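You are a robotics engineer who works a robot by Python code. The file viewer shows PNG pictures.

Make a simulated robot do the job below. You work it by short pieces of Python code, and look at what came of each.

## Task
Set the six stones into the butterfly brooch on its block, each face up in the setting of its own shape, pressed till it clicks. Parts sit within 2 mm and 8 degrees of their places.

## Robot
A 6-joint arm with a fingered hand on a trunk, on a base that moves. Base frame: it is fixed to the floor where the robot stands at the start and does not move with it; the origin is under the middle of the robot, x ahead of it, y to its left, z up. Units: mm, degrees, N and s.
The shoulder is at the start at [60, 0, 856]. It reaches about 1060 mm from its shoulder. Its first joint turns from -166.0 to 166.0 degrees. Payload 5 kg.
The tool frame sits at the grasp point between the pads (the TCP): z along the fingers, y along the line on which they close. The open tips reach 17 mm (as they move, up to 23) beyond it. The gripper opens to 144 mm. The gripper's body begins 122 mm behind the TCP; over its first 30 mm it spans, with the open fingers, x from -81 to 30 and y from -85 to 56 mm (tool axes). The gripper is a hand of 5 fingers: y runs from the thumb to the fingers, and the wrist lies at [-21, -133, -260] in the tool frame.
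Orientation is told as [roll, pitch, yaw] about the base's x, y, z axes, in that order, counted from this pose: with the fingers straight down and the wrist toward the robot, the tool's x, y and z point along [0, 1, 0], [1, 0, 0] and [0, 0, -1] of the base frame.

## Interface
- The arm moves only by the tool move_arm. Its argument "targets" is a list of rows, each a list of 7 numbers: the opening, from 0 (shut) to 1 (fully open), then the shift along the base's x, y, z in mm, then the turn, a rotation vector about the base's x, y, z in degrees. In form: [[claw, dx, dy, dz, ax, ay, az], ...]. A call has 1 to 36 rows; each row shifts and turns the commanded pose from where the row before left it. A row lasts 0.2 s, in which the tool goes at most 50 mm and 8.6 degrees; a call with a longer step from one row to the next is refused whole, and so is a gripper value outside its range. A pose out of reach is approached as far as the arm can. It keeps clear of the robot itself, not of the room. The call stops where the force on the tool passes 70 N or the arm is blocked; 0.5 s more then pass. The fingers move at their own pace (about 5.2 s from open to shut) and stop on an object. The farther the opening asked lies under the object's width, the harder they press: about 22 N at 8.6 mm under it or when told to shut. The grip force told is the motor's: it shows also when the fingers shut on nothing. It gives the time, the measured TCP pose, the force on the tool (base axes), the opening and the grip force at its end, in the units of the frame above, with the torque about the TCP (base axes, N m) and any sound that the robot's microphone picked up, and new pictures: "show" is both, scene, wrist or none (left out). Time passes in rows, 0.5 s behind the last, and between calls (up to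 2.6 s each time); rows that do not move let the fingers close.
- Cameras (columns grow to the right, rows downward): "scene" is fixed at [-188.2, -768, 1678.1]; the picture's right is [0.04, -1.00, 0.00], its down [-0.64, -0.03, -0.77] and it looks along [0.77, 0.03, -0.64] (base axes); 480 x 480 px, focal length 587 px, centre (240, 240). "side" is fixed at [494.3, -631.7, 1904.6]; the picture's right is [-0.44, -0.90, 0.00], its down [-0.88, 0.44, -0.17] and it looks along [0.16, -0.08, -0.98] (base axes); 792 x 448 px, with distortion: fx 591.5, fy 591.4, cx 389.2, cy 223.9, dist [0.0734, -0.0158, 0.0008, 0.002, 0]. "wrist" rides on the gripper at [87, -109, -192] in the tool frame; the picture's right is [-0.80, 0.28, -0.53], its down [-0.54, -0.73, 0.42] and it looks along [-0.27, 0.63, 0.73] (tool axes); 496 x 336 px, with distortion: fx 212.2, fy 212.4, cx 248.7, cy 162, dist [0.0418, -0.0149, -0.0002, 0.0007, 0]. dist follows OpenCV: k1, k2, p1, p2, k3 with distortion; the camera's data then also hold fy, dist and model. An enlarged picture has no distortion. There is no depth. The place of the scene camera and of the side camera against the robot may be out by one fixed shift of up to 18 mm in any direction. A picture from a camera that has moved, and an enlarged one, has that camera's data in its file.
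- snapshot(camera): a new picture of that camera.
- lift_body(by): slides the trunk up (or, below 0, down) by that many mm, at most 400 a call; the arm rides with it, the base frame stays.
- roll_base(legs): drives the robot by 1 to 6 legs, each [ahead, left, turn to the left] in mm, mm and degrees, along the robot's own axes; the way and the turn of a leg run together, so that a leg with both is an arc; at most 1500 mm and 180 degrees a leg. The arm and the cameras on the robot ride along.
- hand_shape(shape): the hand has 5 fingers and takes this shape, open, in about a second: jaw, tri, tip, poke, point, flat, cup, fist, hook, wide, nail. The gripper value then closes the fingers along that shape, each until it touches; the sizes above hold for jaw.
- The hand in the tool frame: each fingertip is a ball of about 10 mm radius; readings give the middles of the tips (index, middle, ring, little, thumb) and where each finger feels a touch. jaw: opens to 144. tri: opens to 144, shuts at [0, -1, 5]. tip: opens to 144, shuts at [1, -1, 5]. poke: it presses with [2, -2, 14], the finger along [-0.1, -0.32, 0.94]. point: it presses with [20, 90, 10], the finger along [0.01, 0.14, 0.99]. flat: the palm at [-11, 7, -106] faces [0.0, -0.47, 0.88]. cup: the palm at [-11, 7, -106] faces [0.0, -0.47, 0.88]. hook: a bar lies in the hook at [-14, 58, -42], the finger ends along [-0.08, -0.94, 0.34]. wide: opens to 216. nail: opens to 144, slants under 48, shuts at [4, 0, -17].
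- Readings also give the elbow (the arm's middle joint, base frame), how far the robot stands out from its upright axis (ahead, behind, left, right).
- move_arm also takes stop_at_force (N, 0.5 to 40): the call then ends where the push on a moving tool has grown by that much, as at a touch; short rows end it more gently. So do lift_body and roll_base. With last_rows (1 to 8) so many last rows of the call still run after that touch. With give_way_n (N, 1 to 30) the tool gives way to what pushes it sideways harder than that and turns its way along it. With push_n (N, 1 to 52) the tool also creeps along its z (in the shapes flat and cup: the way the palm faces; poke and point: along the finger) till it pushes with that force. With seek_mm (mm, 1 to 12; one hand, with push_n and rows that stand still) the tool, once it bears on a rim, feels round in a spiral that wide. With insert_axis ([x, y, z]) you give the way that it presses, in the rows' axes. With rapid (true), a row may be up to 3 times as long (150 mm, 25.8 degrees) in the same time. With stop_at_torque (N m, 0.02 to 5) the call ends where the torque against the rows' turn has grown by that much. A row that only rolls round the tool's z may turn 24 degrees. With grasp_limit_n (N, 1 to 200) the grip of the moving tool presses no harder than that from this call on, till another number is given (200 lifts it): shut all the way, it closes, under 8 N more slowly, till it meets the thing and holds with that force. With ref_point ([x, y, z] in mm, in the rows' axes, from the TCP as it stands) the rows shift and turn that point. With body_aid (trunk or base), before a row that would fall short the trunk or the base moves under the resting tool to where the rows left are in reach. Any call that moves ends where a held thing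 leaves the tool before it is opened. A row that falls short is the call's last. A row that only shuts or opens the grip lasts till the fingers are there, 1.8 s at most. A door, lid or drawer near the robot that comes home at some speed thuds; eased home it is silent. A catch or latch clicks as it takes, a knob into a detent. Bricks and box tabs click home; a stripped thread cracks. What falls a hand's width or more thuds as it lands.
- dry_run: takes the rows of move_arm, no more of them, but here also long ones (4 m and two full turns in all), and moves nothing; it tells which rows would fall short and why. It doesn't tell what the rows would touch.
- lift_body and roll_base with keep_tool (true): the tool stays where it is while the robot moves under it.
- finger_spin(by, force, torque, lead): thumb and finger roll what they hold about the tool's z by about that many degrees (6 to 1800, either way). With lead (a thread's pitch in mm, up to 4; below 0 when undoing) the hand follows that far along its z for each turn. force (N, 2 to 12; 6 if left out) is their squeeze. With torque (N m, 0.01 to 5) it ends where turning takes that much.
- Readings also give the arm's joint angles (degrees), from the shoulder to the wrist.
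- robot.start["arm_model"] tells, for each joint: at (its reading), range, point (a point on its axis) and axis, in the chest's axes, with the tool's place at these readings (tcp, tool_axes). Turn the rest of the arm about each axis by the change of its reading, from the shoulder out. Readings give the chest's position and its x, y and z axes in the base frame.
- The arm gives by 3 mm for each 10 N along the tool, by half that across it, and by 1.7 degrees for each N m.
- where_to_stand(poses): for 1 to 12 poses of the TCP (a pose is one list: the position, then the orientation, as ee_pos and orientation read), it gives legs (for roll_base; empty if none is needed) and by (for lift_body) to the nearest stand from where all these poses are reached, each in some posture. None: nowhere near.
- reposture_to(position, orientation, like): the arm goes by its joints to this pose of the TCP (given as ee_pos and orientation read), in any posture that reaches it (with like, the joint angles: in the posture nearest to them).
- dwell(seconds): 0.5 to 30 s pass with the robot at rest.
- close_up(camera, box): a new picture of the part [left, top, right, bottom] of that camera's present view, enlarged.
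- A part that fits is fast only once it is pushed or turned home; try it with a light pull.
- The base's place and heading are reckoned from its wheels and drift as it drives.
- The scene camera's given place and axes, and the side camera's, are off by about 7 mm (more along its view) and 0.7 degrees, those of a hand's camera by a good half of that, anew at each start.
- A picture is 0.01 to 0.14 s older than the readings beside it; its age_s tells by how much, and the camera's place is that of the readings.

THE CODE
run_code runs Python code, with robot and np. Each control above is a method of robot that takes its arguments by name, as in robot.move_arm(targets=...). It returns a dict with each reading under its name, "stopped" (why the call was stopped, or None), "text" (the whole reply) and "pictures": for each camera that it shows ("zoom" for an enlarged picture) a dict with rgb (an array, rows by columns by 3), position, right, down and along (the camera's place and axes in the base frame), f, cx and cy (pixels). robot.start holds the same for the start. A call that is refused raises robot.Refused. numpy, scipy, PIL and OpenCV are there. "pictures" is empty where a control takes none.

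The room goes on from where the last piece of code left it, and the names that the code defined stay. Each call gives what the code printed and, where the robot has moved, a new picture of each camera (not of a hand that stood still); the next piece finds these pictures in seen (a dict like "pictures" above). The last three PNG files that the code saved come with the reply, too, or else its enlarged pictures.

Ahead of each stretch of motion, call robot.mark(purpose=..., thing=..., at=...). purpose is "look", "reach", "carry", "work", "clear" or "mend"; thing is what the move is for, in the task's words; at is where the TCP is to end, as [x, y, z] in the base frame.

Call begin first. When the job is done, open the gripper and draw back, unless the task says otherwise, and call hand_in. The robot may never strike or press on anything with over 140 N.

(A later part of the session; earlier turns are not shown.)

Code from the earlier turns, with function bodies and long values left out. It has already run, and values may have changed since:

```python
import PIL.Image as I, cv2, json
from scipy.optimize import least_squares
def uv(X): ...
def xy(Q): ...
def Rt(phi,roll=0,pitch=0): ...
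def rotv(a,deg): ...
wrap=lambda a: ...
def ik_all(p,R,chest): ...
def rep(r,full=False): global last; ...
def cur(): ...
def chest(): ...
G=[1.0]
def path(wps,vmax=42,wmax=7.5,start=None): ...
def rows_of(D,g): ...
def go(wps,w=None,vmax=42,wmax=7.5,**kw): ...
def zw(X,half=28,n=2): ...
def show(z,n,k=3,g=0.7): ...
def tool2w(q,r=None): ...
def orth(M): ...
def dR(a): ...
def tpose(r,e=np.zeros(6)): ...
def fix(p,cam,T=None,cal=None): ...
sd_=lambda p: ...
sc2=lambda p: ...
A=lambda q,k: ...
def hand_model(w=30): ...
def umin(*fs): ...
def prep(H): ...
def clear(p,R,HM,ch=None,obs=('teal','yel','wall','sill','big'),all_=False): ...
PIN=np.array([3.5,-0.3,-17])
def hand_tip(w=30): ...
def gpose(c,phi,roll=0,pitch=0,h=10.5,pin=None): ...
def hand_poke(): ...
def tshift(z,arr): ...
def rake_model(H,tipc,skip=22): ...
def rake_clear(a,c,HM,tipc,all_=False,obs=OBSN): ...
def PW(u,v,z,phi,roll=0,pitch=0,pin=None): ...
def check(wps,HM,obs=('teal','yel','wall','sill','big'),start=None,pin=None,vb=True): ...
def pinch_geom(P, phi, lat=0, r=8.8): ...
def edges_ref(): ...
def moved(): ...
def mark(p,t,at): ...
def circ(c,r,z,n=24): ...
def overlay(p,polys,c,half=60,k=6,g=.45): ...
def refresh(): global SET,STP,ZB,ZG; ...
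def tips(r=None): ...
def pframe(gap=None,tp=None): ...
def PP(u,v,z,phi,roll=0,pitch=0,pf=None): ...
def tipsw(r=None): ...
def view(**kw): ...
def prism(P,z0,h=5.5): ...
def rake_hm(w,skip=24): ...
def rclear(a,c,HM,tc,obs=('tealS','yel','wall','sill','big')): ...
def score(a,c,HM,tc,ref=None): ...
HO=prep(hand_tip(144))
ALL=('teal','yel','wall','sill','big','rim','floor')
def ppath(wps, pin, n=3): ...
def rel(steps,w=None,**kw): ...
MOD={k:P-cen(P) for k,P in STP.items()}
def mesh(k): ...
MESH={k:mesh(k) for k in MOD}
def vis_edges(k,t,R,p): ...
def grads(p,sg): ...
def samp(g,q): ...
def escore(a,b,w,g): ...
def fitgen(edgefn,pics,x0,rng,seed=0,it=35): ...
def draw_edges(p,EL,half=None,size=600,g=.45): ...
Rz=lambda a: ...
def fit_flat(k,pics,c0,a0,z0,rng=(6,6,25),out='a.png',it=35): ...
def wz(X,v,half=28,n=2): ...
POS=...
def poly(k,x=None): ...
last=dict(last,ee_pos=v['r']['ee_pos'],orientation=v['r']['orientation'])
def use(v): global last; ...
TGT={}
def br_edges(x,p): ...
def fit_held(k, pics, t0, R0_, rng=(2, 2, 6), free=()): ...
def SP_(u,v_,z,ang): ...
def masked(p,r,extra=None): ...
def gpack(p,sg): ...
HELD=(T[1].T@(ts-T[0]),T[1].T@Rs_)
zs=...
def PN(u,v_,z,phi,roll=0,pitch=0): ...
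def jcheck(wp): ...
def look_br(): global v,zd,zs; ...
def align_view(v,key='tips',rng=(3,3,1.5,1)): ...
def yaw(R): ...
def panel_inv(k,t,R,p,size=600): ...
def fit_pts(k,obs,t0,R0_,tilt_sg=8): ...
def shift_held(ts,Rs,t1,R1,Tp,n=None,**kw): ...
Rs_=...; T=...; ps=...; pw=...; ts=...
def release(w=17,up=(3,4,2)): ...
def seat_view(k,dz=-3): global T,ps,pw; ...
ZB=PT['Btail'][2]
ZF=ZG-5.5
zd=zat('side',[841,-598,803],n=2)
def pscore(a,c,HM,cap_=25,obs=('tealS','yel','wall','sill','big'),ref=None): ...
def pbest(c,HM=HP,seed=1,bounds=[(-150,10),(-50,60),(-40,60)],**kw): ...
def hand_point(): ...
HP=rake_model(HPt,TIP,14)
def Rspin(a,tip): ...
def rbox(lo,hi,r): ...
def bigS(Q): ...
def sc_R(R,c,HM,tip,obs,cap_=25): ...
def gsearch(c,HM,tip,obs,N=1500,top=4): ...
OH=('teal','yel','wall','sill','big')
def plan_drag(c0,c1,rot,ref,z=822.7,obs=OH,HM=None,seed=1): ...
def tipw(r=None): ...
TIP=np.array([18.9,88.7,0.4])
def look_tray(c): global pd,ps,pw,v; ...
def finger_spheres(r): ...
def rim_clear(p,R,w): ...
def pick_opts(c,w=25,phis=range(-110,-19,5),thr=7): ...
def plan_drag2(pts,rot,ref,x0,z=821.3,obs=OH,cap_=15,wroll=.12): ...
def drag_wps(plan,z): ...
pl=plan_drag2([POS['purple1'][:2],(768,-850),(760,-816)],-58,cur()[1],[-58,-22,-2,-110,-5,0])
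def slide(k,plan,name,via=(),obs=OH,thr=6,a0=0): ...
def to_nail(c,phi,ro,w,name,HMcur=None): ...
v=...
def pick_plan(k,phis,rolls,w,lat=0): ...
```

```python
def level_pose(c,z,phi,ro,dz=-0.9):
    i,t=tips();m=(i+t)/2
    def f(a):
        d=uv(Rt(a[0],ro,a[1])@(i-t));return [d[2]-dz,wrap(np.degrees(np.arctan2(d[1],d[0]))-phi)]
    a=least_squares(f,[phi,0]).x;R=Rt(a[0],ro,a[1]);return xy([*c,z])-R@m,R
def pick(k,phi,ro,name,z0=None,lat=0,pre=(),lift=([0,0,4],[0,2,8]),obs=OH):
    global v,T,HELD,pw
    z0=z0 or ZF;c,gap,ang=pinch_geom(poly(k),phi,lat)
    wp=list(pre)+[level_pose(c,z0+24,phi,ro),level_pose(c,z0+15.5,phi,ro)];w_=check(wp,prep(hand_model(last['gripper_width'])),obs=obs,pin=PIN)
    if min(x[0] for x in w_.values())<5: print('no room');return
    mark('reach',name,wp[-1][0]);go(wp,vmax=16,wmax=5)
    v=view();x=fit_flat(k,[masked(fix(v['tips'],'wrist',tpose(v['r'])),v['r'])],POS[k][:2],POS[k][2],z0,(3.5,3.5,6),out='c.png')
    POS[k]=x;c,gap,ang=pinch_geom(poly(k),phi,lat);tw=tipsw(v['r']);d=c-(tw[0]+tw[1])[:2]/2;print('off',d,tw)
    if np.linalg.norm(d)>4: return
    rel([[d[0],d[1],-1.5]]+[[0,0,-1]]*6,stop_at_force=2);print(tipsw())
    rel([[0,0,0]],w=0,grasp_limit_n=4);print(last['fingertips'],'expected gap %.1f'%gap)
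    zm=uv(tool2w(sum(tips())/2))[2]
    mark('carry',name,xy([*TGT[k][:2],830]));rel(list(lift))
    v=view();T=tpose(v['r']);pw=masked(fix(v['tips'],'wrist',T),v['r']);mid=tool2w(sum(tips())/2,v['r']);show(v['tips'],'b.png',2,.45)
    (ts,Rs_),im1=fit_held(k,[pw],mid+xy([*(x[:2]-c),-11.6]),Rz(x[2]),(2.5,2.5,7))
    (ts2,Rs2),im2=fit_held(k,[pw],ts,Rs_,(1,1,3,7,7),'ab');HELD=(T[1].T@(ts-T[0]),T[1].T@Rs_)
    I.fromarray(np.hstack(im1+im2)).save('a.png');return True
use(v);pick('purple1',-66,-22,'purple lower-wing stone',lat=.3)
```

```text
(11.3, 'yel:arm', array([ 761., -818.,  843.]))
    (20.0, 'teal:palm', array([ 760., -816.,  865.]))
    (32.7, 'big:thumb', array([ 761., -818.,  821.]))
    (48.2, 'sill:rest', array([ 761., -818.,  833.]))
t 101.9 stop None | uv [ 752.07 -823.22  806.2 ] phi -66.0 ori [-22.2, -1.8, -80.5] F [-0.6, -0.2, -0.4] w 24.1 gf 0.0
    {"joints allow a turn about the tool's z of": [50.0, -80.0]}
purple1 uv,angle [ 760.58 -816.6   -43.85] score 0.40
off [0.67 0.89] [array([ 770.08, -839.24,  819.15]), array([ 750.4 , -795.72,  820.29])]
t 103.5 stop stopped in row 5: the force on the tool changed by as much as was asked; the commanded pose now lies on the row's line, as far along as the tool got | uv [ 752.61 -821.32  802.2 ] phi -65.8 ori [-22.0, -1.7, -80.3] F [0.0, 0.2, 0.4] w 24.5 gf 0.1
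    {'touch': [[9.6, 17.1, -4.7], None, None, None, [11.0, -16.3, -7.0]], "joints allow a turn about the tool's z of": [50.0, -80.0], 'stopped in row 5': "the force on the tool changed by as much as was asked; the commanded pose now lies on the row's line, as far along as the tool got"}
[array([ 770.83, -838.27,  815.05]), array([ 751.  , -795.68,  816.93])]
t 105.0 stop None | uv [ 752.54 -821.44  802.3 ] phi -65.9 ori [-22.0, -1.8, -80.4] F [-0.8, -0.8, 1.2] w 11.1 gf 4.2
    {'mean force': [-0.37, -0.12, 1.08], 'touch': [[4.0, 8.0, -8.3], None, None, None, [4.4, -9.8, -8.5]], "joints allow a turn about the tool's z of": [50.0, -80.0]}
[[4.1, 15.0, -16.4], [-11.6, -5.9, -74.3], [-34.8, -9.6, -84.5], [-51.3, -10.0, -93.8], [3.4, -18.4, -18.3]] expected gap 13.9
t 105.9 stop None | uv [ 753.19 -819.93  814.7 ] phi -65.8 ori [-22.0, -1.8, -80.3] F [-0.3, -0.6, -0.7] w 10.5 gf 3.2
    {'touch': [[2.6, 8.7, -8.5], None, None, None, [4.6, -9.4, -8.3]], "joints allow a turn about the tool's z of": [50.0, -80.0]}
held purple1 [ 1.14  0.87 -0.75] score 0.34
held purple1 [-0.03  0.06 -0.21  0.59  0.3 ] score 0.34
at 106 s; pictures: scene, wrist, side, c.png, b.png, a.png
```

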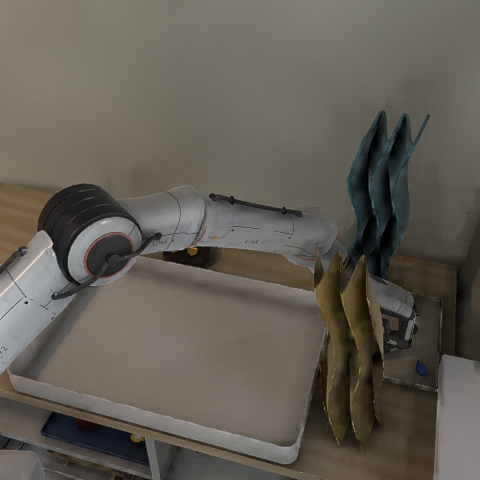

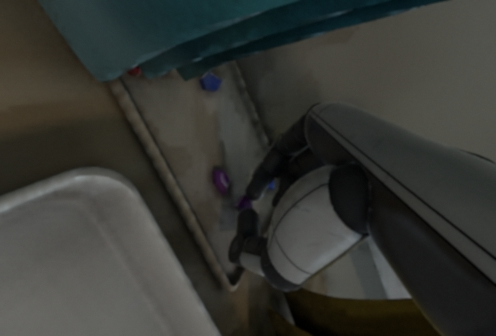

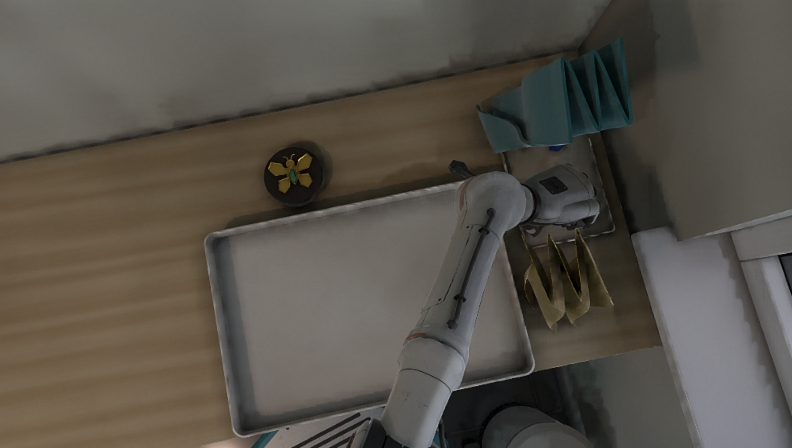

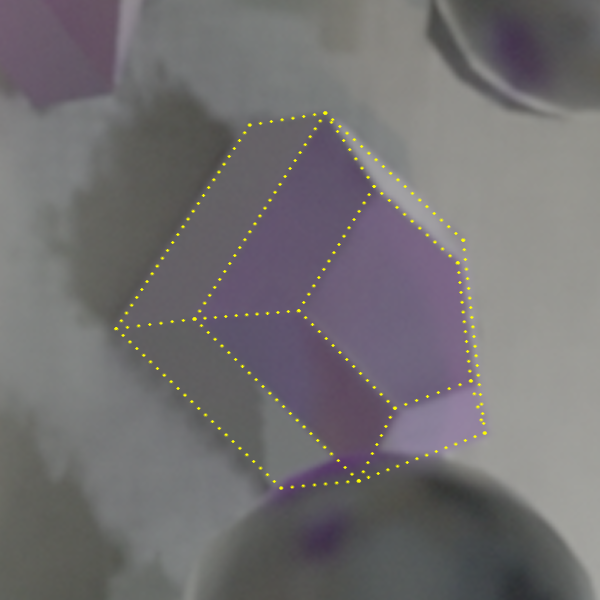

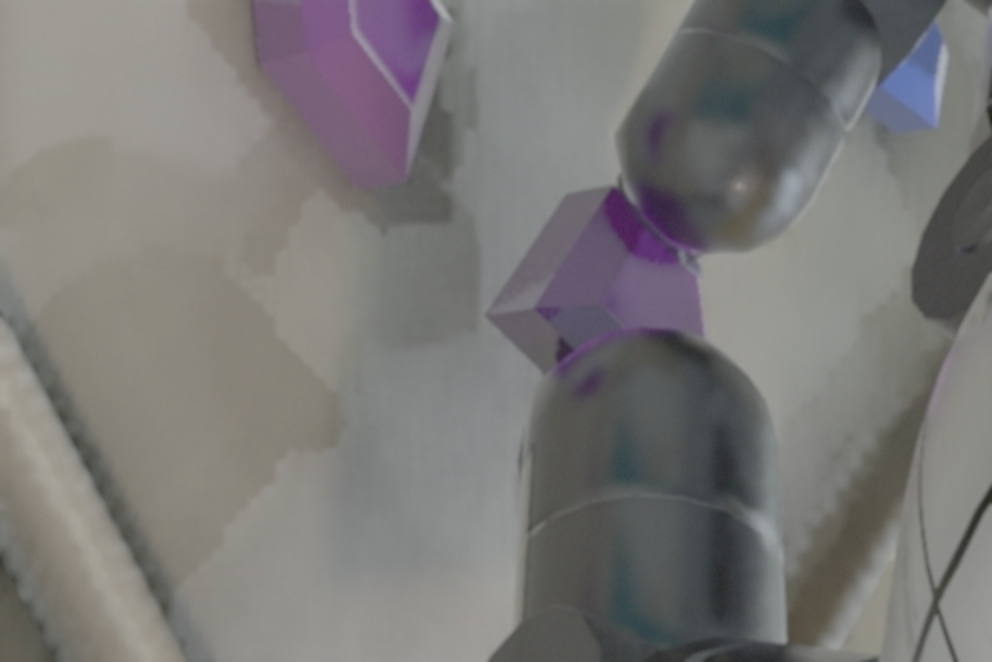

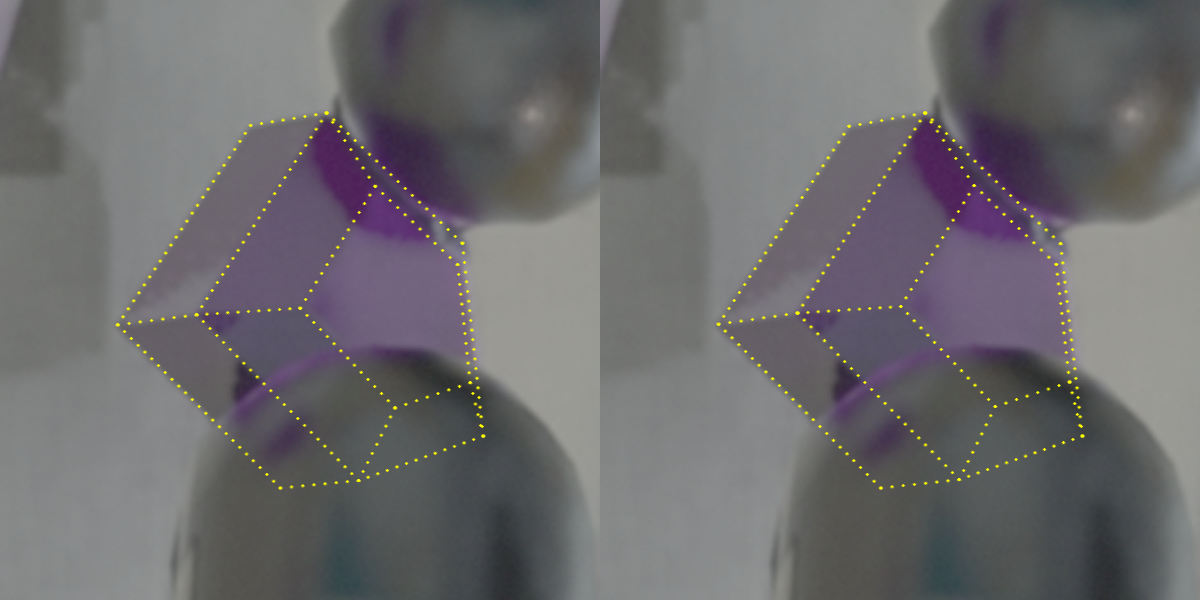

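```python
k='purple1';tg=TGT[k];a0=yaw(T[1]@HELD[1]);use(v)
def SPt(u,v_,z,ang,tilt):
    R=Rz(ang)@HELD[1].T;y=R[:,1];ax=np.cross([0,0,1.],y);ax/=np.linalg.norm(ax);R=rotv(ax,tilt)@R;return xy([u,v_,z])-R@HELD[0],R
wp=[SP_(763,-772,858,a0),SP_(765,-650,874,a0),SPt(850,-470,874,tg[2]+3,3),SPt(tg[0]-4,tg[1]-6,ZB+20,tg[2],7),SPt(*tg[:2],ZB+9,tg[2],8)]
HN2=prep(hand_model(14));w_=check(wp,HN2,pin=HELD[0]);J=jcheck(wp)
def chroma(p,k):
    im=np.asarray(p['rgb'],'float32')+8;r,g,b=im.transpose(2,0,1)
    c={'p':np.log(np.minimum(r,b)/g),'b':np.log(b/np.maximum(r,g)),'r':np.log(r/g)-.8*np.abs(np.log(g/b)),'g':np.log(g/r)}[k[0]]
    return c
def degold(p,k):
    im=np.asarray(p['rgb'],'float32');r,g,b=(im+8).transpose(2,0,1);gold=np.clip((np.log(np.minimum(r,g)/b)-.12)/.15,0,1)[...,None]
    return dict(p,rgb=im*(1-gold)+gold*np.median(im[gold[...,0]<.1],0).mean()*np.array([1,1.05,.85]),raw=p['rgb'])
def held_view(k,rng=(2,2,5,1.8,9,9),use_cams='w'):
    global T,pw,ps,pd,ts,Rs_
    look_br();imb=align_view(v);T=tpose(v['ra']);pw=masked(fix(v['tips'],'wrist',T),v['ra']);ps=masked(sc2(zs),v['ra']);pd=masked(sd_(zd),v['ra'])
    t0_,R0_=T[0]+T[1]@HELD[0],T[1]@HELD[1];pics=[degold(p,k) for p,c in zip((pw,ps,pd),'wsd') if c in use_cams]
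    (ts,Rs_),im=fit_held(k,pics,t0_,R0_,rng if len(use_cams)>1 else rng[:3]+rng[4:],'zab' if len(use_cams)>1 else 'ab')
    print('stone',uv(ts)-[*TGT[k][:2],ZB],'yaw err %.1f'%wrap(yaw(Rs_)-TGT[k][2]),'up',uv(Rs_[:,2]),'in tool',T[1].T@(ts-T[0]))
    I.fromarray(np.hstack([draw_edges(p,[vis_edges(k,ts,Rs_,p)],size=480) for p in(pw,ps,pd)]+[cv2.resize(imb,(480,480))])).save('b.png')
if min(x[0] for x in w_.values())>8:
    go(wp,vmax=40,wmax=7);held_view(k)
```

```text
(14.7, 'yel:arm', array([ 762., -813.,  816.]))
    (15.5, 'teal:palm', array([ 764., -722.,  869.]))
    (26.4, 'big:thumb', array([ 764., -732.,  867.]))
    (27.8, 'wall:cam', array([ 918., -381.,  841.]))
rows 14 min j6 52 max step [ 4.  7. 11.  1.  7.  4.] end [ 15.  64.  42. -68. 106.  42.]
t 109.4 stop None | uv [ 906.87 -383.76  836.2 ] phi -78.5 ori [-22.1, 6.1, -93.0] F [-1.1, 1.1, -0.6] w 8.9 gf 2.6
    {'touch': [[-1.0, 6.5, -7.6], None, None, None, [3.0, -10.2, -7.5]], "joints allow a turn about the tool's z of": [10.0, -120.0]}
brooch seen off by [-0.23  0.94 -0.07] score 0.46
held purple1 [ 1.24  1.76  1.2  -0.91  7.89] score 0.30
stone [0.38 3.13 7.16] yaw err 0.2 up [ 0.17 -0.12  0.98] in tool [10.77 -3.73 -7.01]
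at 109 s; pictures: scene, wrist, side, a.png, c.png, b.png
```

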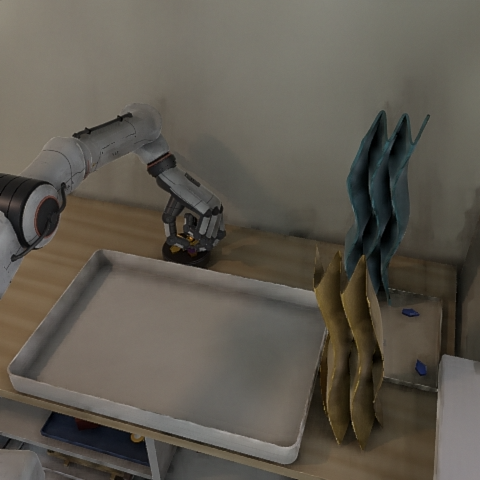

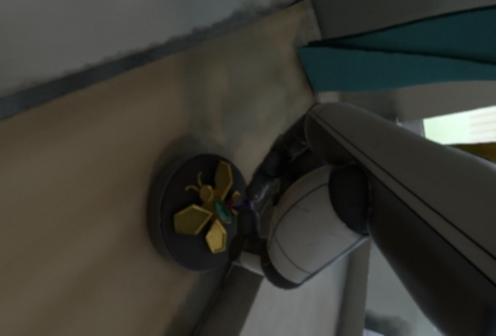

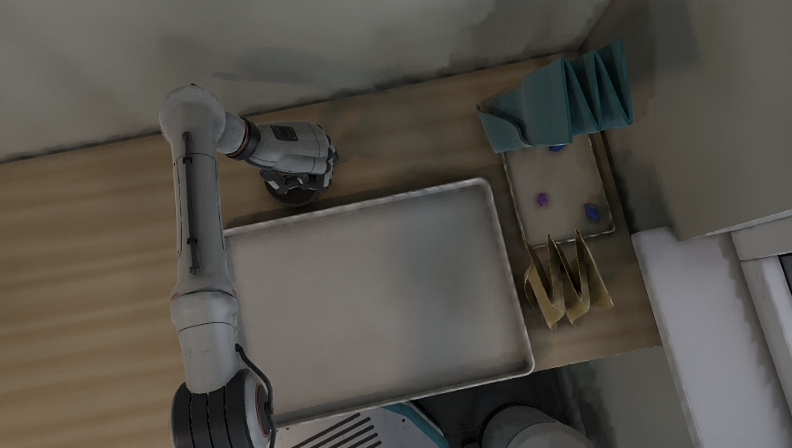

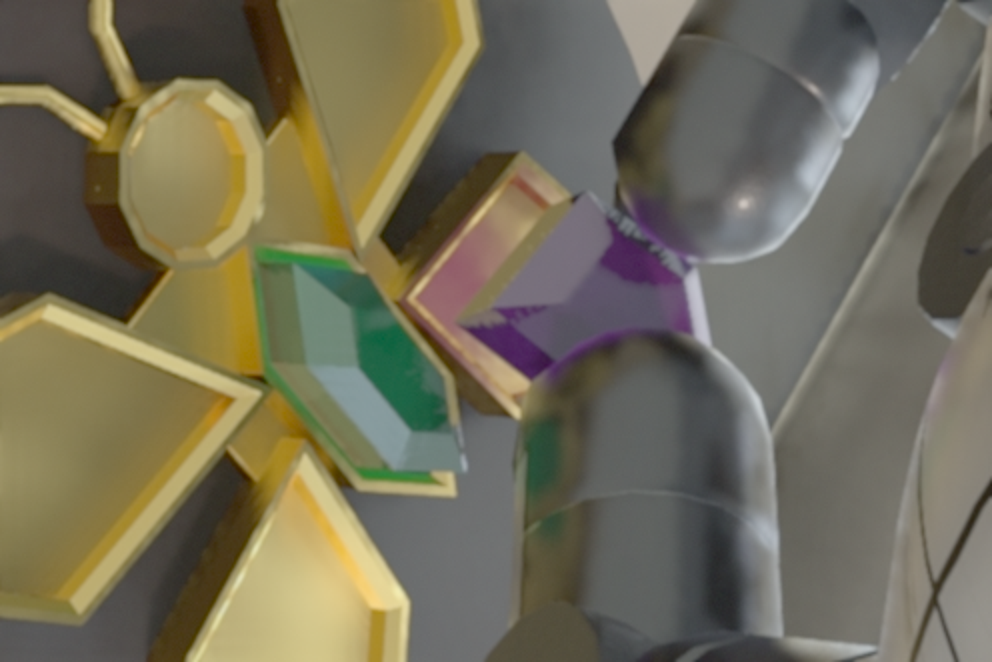

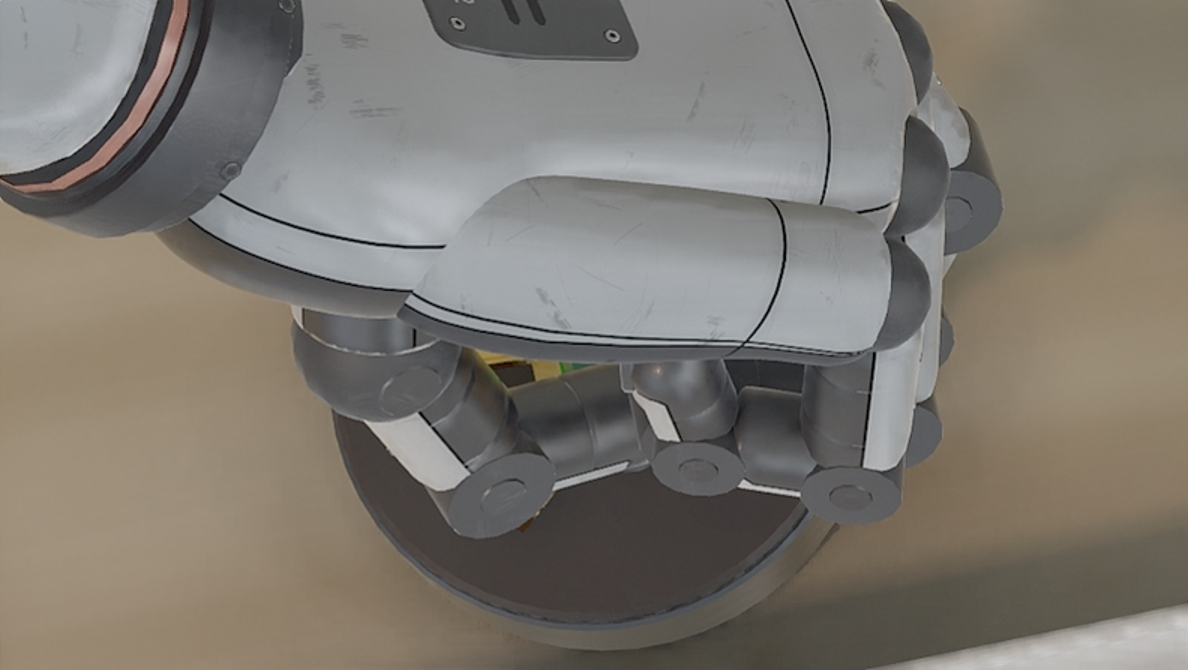

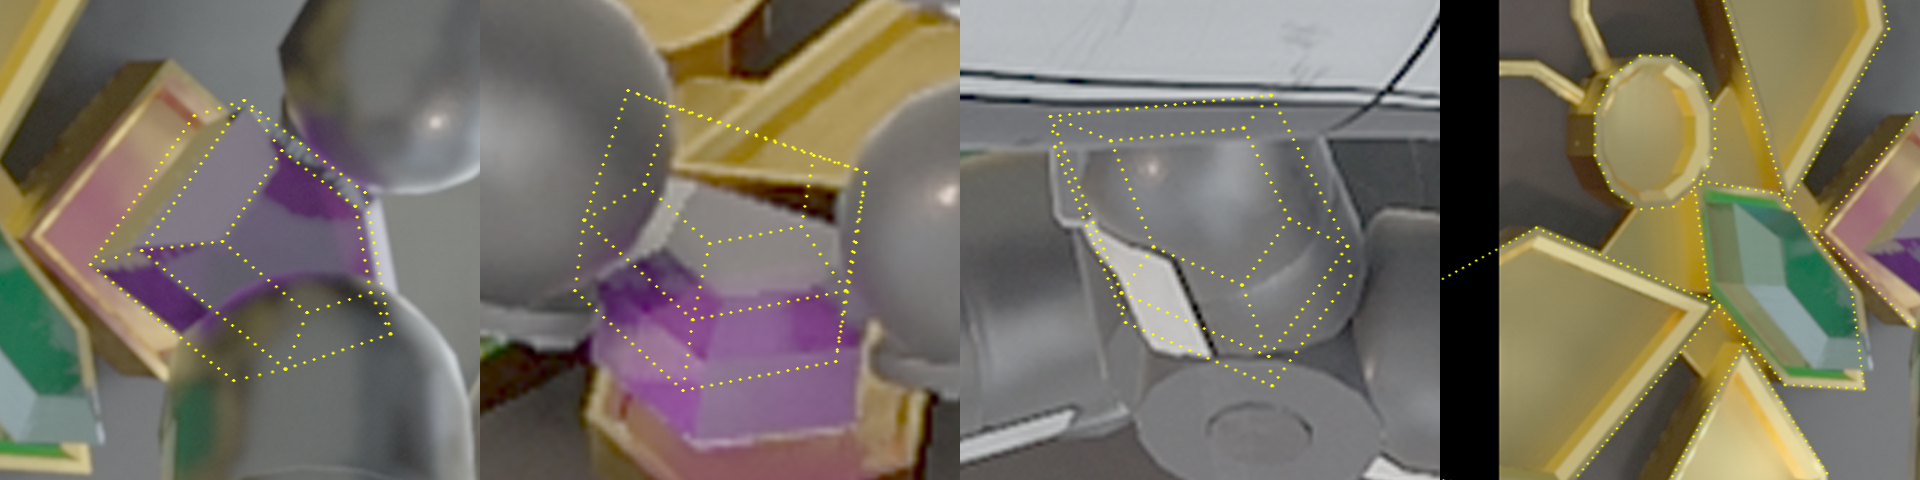

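```python
is_=panel_inv(k,ts,Rs_,ps,480)
obs=[(pw,i,A(q,2),1.2) for i,q in[(0,(456,326)),(5,(494,309)),(9,(586,192)),(4,(548,208)),(8,(697,268)),(10,(563,303)),(14,(614,236)),(13,(686,285))]]+[(ps,i,is_(q),.8) for i,q in[(2,(692,441)),(7,(703,362)),(3,(852,428)),(8,(862,347)),(12,(718,296)),(1,(588,358)),(6,(600,282)),(10,(697,183))]]
ts,Rs_=fit_pts(k,obs,ts,Rs_,12)
def say(k): print('stone',uv(ts)-[*TGT[k][:2],ZB],'yaw err %.1f'%wrap(yaw(Rs_)-TGT[k][2]),'up',uv(Rs_[:,2]),'in tool',T[1].T@(ts-T[0]),'\ncorner heights',(MESH[k][0][:len(MOD[k])]@Rs_.T+ts)[:,2]-ZB,'tips',[t-[0,0,ZB] for t in tipsw(v['ra'])])
say(k);print(HELD[0])
I.fromarray(np.hstack([draw_edges(p,[vis_edges(k,ts,Rs_,p)]) for p in(pw,ps)])).save('a.png')
(t2,R2x),im=fit_held(k,[degold(pw,k),degold(ps,k)],T[0]+T[1]@HELD[0]+[0,0,-1],T[1]@HELD[1],(3,3,6,3,10,16),'zab');print(uv(t2-ts),uv(R2x[:,2]))
```

```text
res [ 0.3 -0.3 -0.5  0.8  0.6  0.7  1.6  0.5 -0.4  1.2 -0.8  0.3  0.9 -1.4 -1.5 -2.3  0.1  0.2 -0.   0.8 -0.8 -0.6 -0.7  0.5  1.1  0.1  0.5 -0.5  0.1 -0.4 -1.
  0.1 -0.2  0.6 -0.3]
stone [-3.37  0.67  4.55] yaw err -2.1 up [ 0.28 -0.08  0.96] in tool [ 7.82 -1.8  -3.21] 
corner heights [2.43 6.67 8.01 5.17 1.55] tips [array([ 919.33, -396.79,   15.17]), array([ 913.7 , -366.11,   20.69])]
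[ 9.26 -2.26 -6.57]
held purple1 [-2.26 -1.2  -1.02 -1.91 -6.92 13.4 ] score 0.38
[ 0.25 -0.5  -0.29] [ 0.26 -0.02  0.97]
at 109 s; pictures: a.png
```

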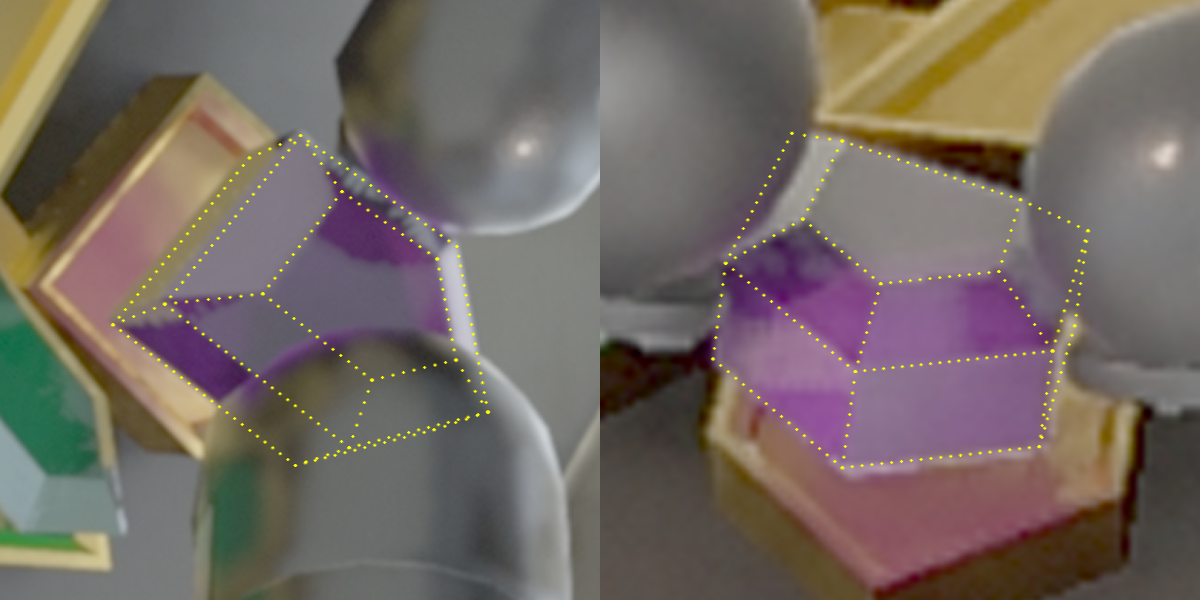

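```python
ts=(ts+t2)/2;Rs_=orth(Rs_+R2x);HELD=(T[1].T@(ts-T[0]),T[1].T@Rs_)
def shift_held(ts,Rs,t1,R1,Tp):
    dRm=R1@Rs.T;p1=t1+dRm@(Tp[0]-ts);P,R,D=path([(p1,dRm@Tp[1])],8,6,start=Tp);return rows_of(D,G[0])
rep(robot.move_arm(targets=shift_held(ts,Rs_,xy([*tg[:2],ZB+2.5]),dR(xy([2,0,0]))@Rz(tg[2]),T)))
held_view(k,(2,2,5,2,7,7),'ws');say(k)
```

```text
t 110.8 stop None | uv [ 912.59 -385.49  831.3 ] phi -75.2 ori [-7.0, 1.7, -89.7] F [-1.1, -0.2, 0.7] w 9.0 gf 3.4
    {'touch': [[-1.4, 6.6, -6.5], None, None, None, [3.0, -10.2, -6.9]], "joints allow a turn about the tool's z of": [40.0, -60.0]}
brooch seen off by [0.91 0.55 0.22] score 0.43
held purple1 [-0.01 -0.41 -1.43 -2.48  3.99 -6.02] score 0.32
stone [ 0.43 -1.72 -0.06] yaw err -1.4 up [-0.11 -0.1   0.99] in tool [ 8.12 -1.05 -0.66]
stone [ 0.43 -1.72 -0.06] yaw err -1.4 up [-0.11 -0.1   0.99] in tool [ 8.12 -1.05 -0.66] 
corner heights [ 2.04  0.12 -1.66 -1.58  0.2 ] tips [array([ 920.49, -398.24,   14.22]), array([ 912.6 , -367.72,   17.39])]
at 111 s; pictures: scene, wrist, side, a.png, c.png, b.png
```

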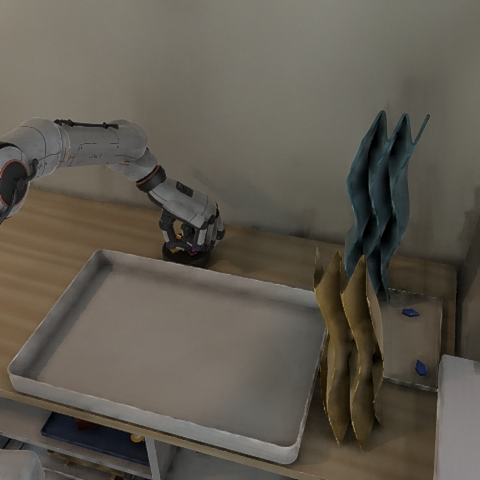

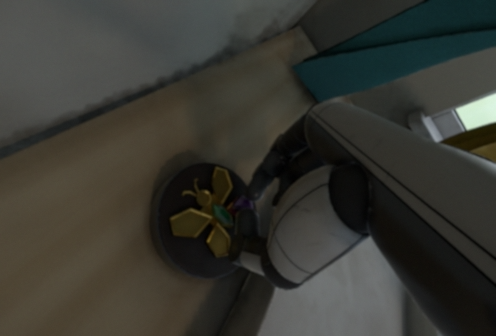

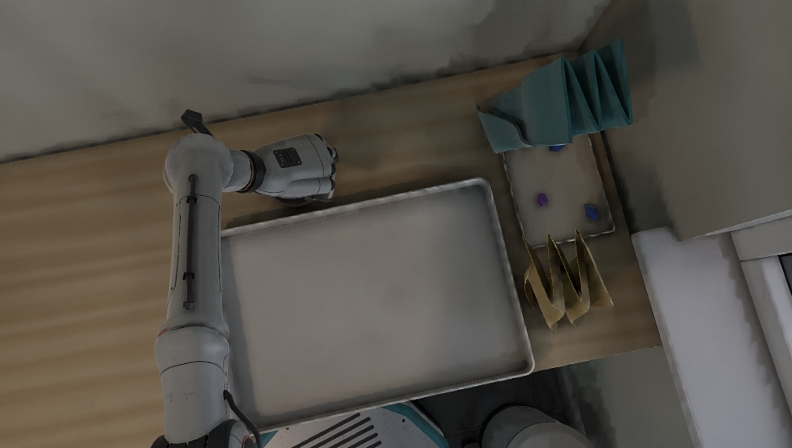

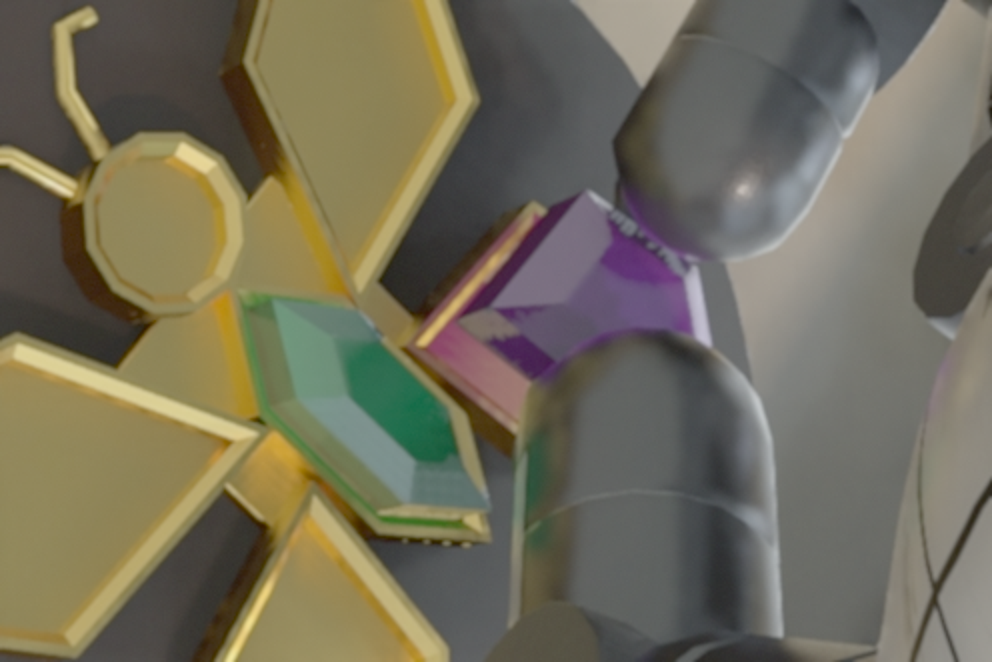

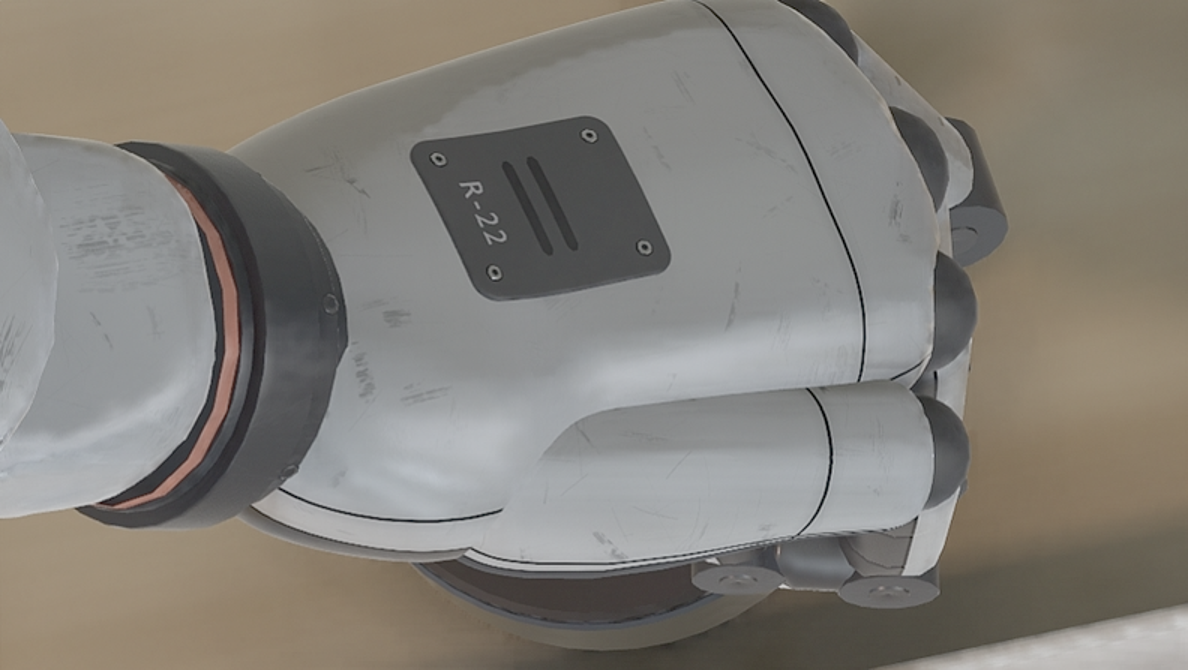

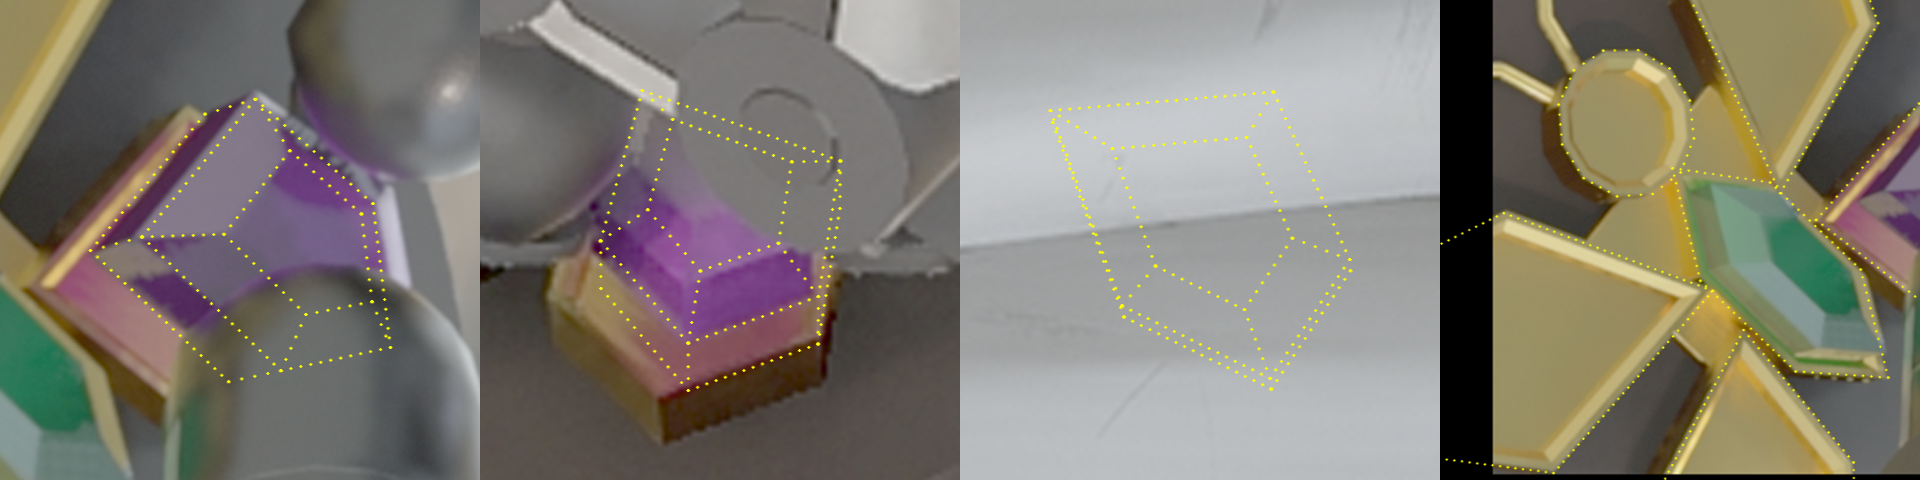

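```python
import inspect
k='purple1'
is_=panel_inv(k,ts,Rs_,ps,480)
obs=[(pw,0,A((456,322),2),1.5),(pw,5,A((494,307),2),1.5),(pw,9,A((588,190),2),1.5),(pw,8,A((697,268),2),1.5),(pw,10,A((563,303),2),2),
     (ps,2,is_((692,340)),1.),(ps,7,is_((693,275)),1.),(ps,3,is_((815,295)),1.5),(ps,1,is_((592,250)),1.5)]
t0_,R0_=T[0]+T[1]@HELD[0],T[1]@HELD[1]
ts_bad,Rs_bad=ts,Rs_
ts,Rs_=fit_pts(k,obs,t0_,R0_)
say(k)
I.fromarray(np.hstack([draw_edges(p,[vis_edges(k,ts,Rs_,p)],size=600) for p in(pw,ps)])).save('b.png')
print(uv(t0_)-[*TGT[k][:2],ZB],wrap(yaw(R0_)-TGT[k][2]),uv(R0_[:,2]))
```

```text
res [ 0.6  0.3 -0.2  0.4 -0.3 -0.5  0.4 -1.5 -0.3 -0.8 -1.1 -0.5 -1.3  1.6 -0.1 -0.1  0.2  0.2  0.2  0.2  0.2]
stone [ 0.68 -1.15  3.27] yaw err 1.3 up [ 0.03 -0.05  1.  ] in tool [ 8.09 -1.64 -4.  ] 
corner heights [3.56 3.83 3.47 2.85 2.68] tips [array([ 920.49, -398.24,   14.22]), array([ 912.6 , -367.72,   17.39])]
[ 0.44 -1.31  2.42] -0.018518273200470503 [ 0.   -0.03  1.  ]
at 111 s; pictures: b.png
```

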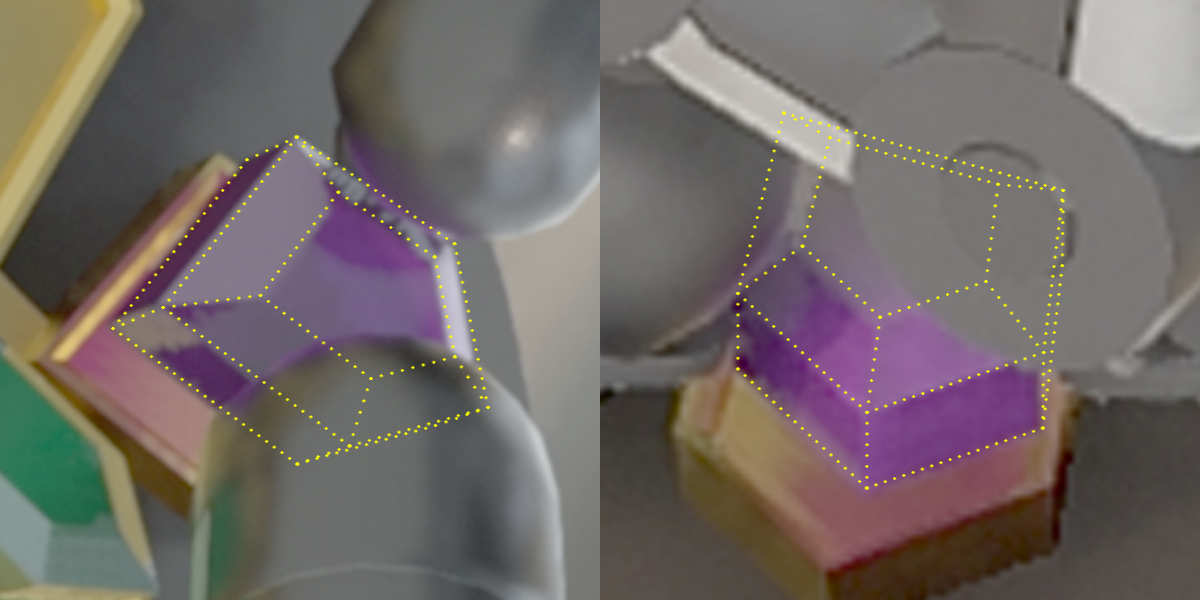

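```python
k='purple1';tg=TGT[k]
mark('carry','purple stone',xy([*tg[:2],ZB]))
d=np.array([-.55,1.25,0])
rel([[d[0],d[1],-.5]]+[[0,0,-.8]]*7,stop_at_force=2.5)
seat_view(k,-1.2)
```

```text
t 113.2 stop stopped in row 8: the force on the tool changed by as much as was asked; the commanded pose now lies on the row's line, as far along as the tool got | uv [ 911.33 -385.81  829.8 ] phi -75.2 ori [-7.0, 1.7, -89.7] F [0.2, 1.5, -0.1] w 8.8 gf 3.5
    {'touch': [[-0.5, 6.5, -7.6], None, None, None, [3.2, -10.7, -6.6]], "joints allow a turn about the tool's z of": [40.0, -60.0], 'stopped in row 8': "the force on the tool changed by as much as was asked; the commanded pose now lies on the row's line, as far along as the tool got"}
brooch seen off by [ 0.3  -0.05  0.09] score 0.44
at 113 s; pictures: scene, wrist, side, a.png, b.png, c.png
```

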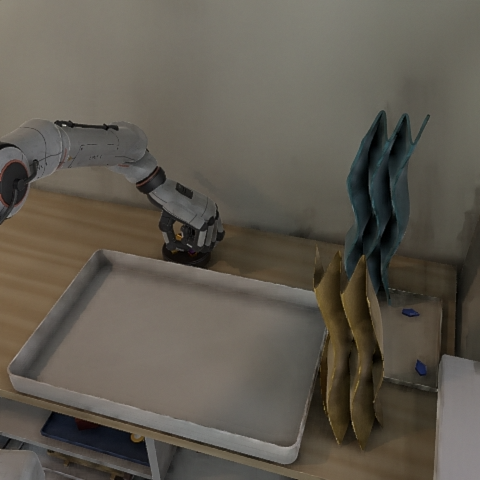

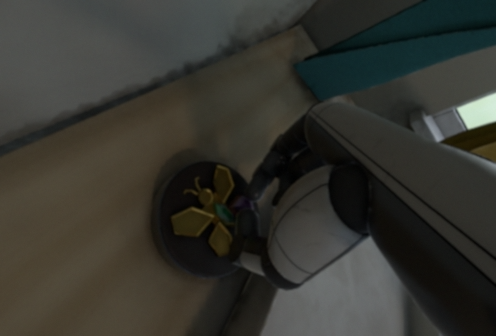

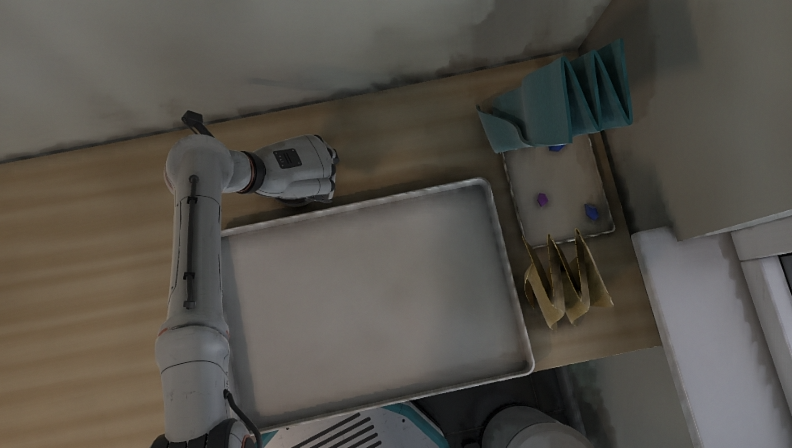

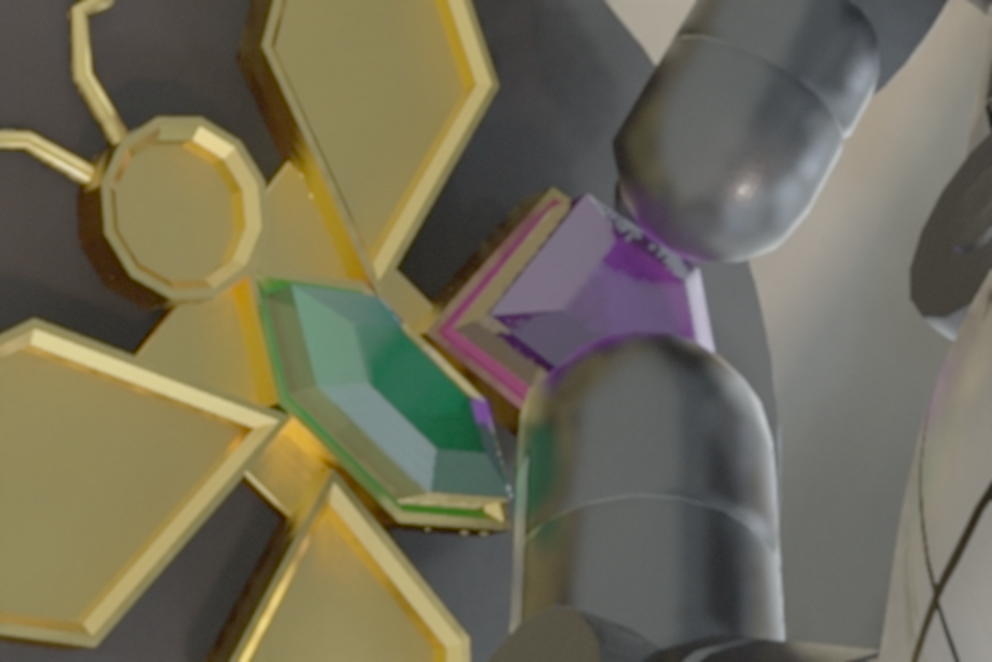

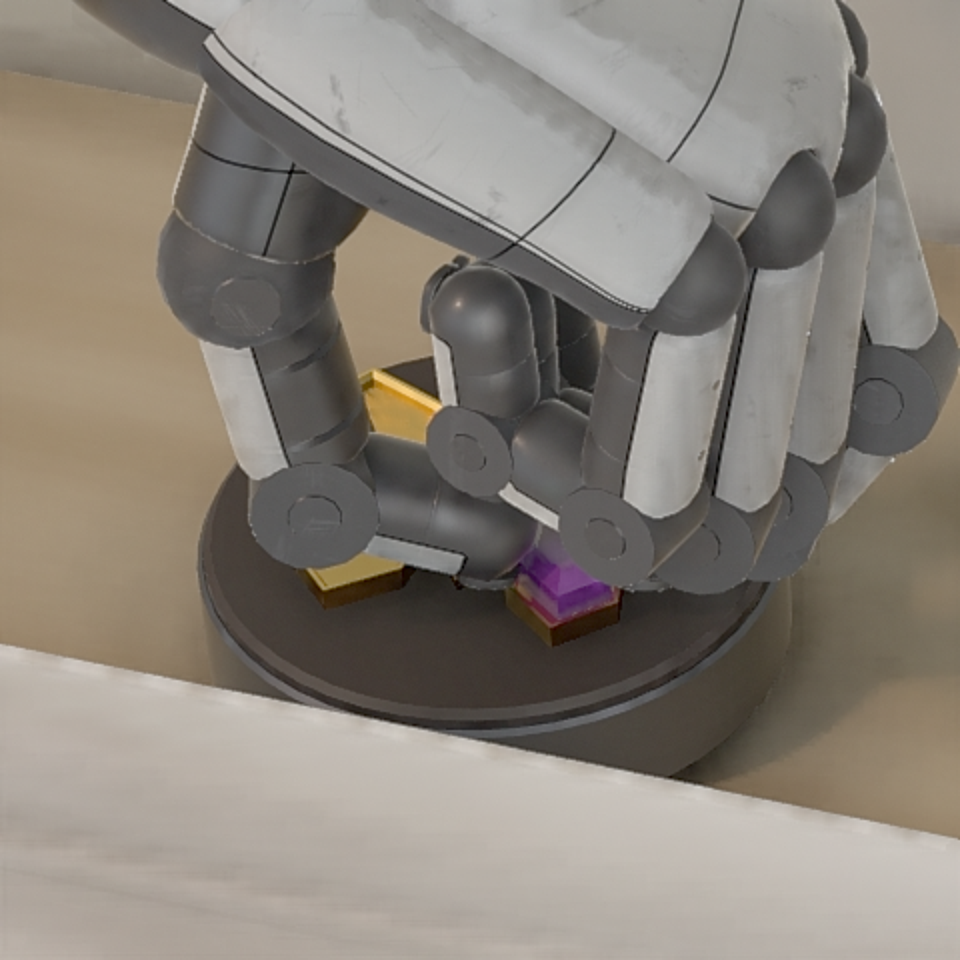

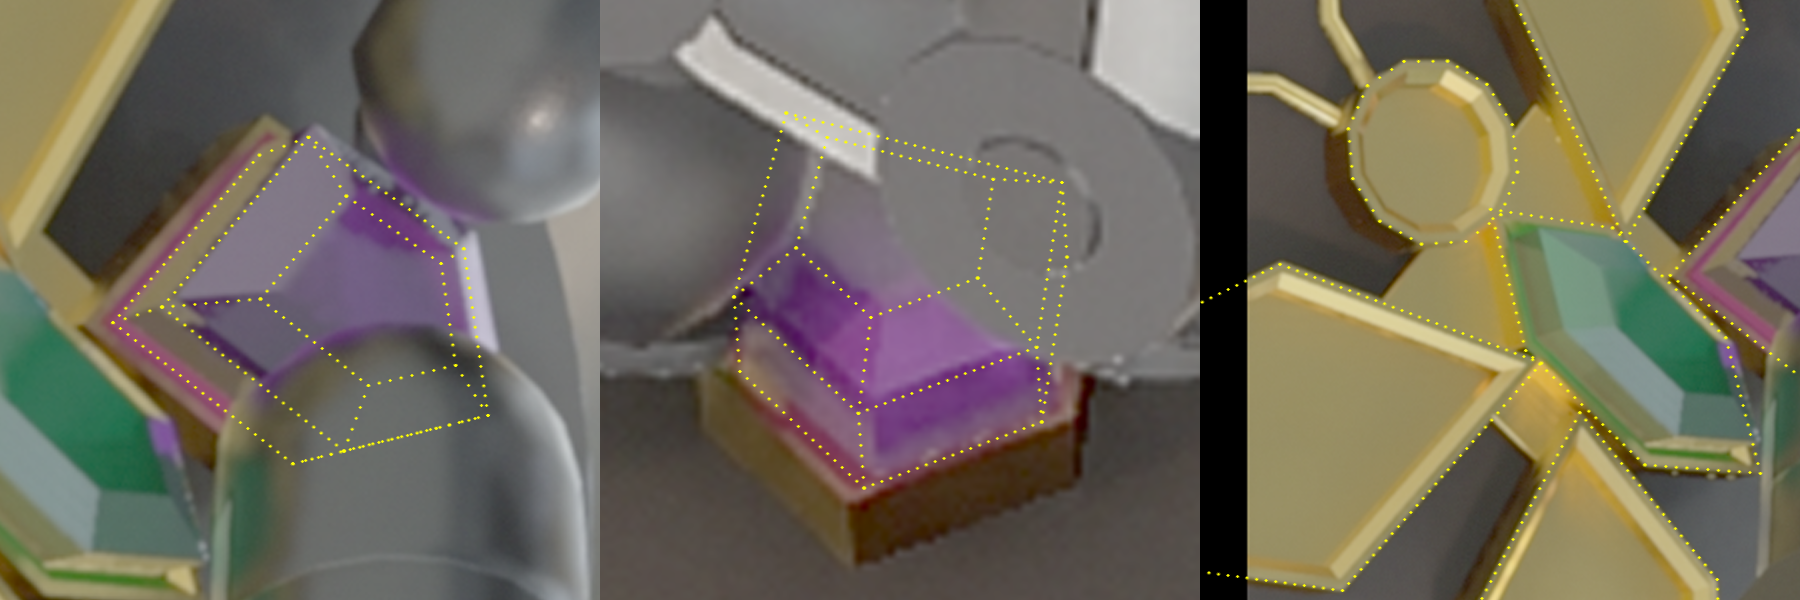

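```python
tt,Rr=xy([*TGT[k][:2],ZB-1.2]),Rz(TGT[k][2])
def panel_raw(k,t,R,p,size=900):
    e=vis_edges(k,t,R,p);q=np.vstack(e[:2]);c=(q.max(0)+q.min(0))/2;half=max(40,.8*np.ptp(q,axis=0).max());kk=size/2/half
    M=np.array([[kk,0,-(c[0]-half)*kk],[0,kk,-(c[1]-half)*kk]])
    im=cv2.warpAffine(np.asarray(p['rgb']).astype(np.uint8),M,(size,size),flags=cv2.INTER_CUBIC)
    return (255*(im/255.)**.5).astype(np.uint8)
I.fromarray(np.hstack([panel_raw(k,tt,Rr,p) for p in (pw,ps)])).save('a.png')
print(last['fingertips'], last.get('force'), last.get('torque'))
```

```text
[[3.7, 14.1, -15.9], [-12.2, -4.8, -76.5], [-36.4, -8.0, -86.9], [-52.2, -10.1, -94.8], [3.7, -17.6, -17.2]] None None
at 113 s; pictures: a.png
```

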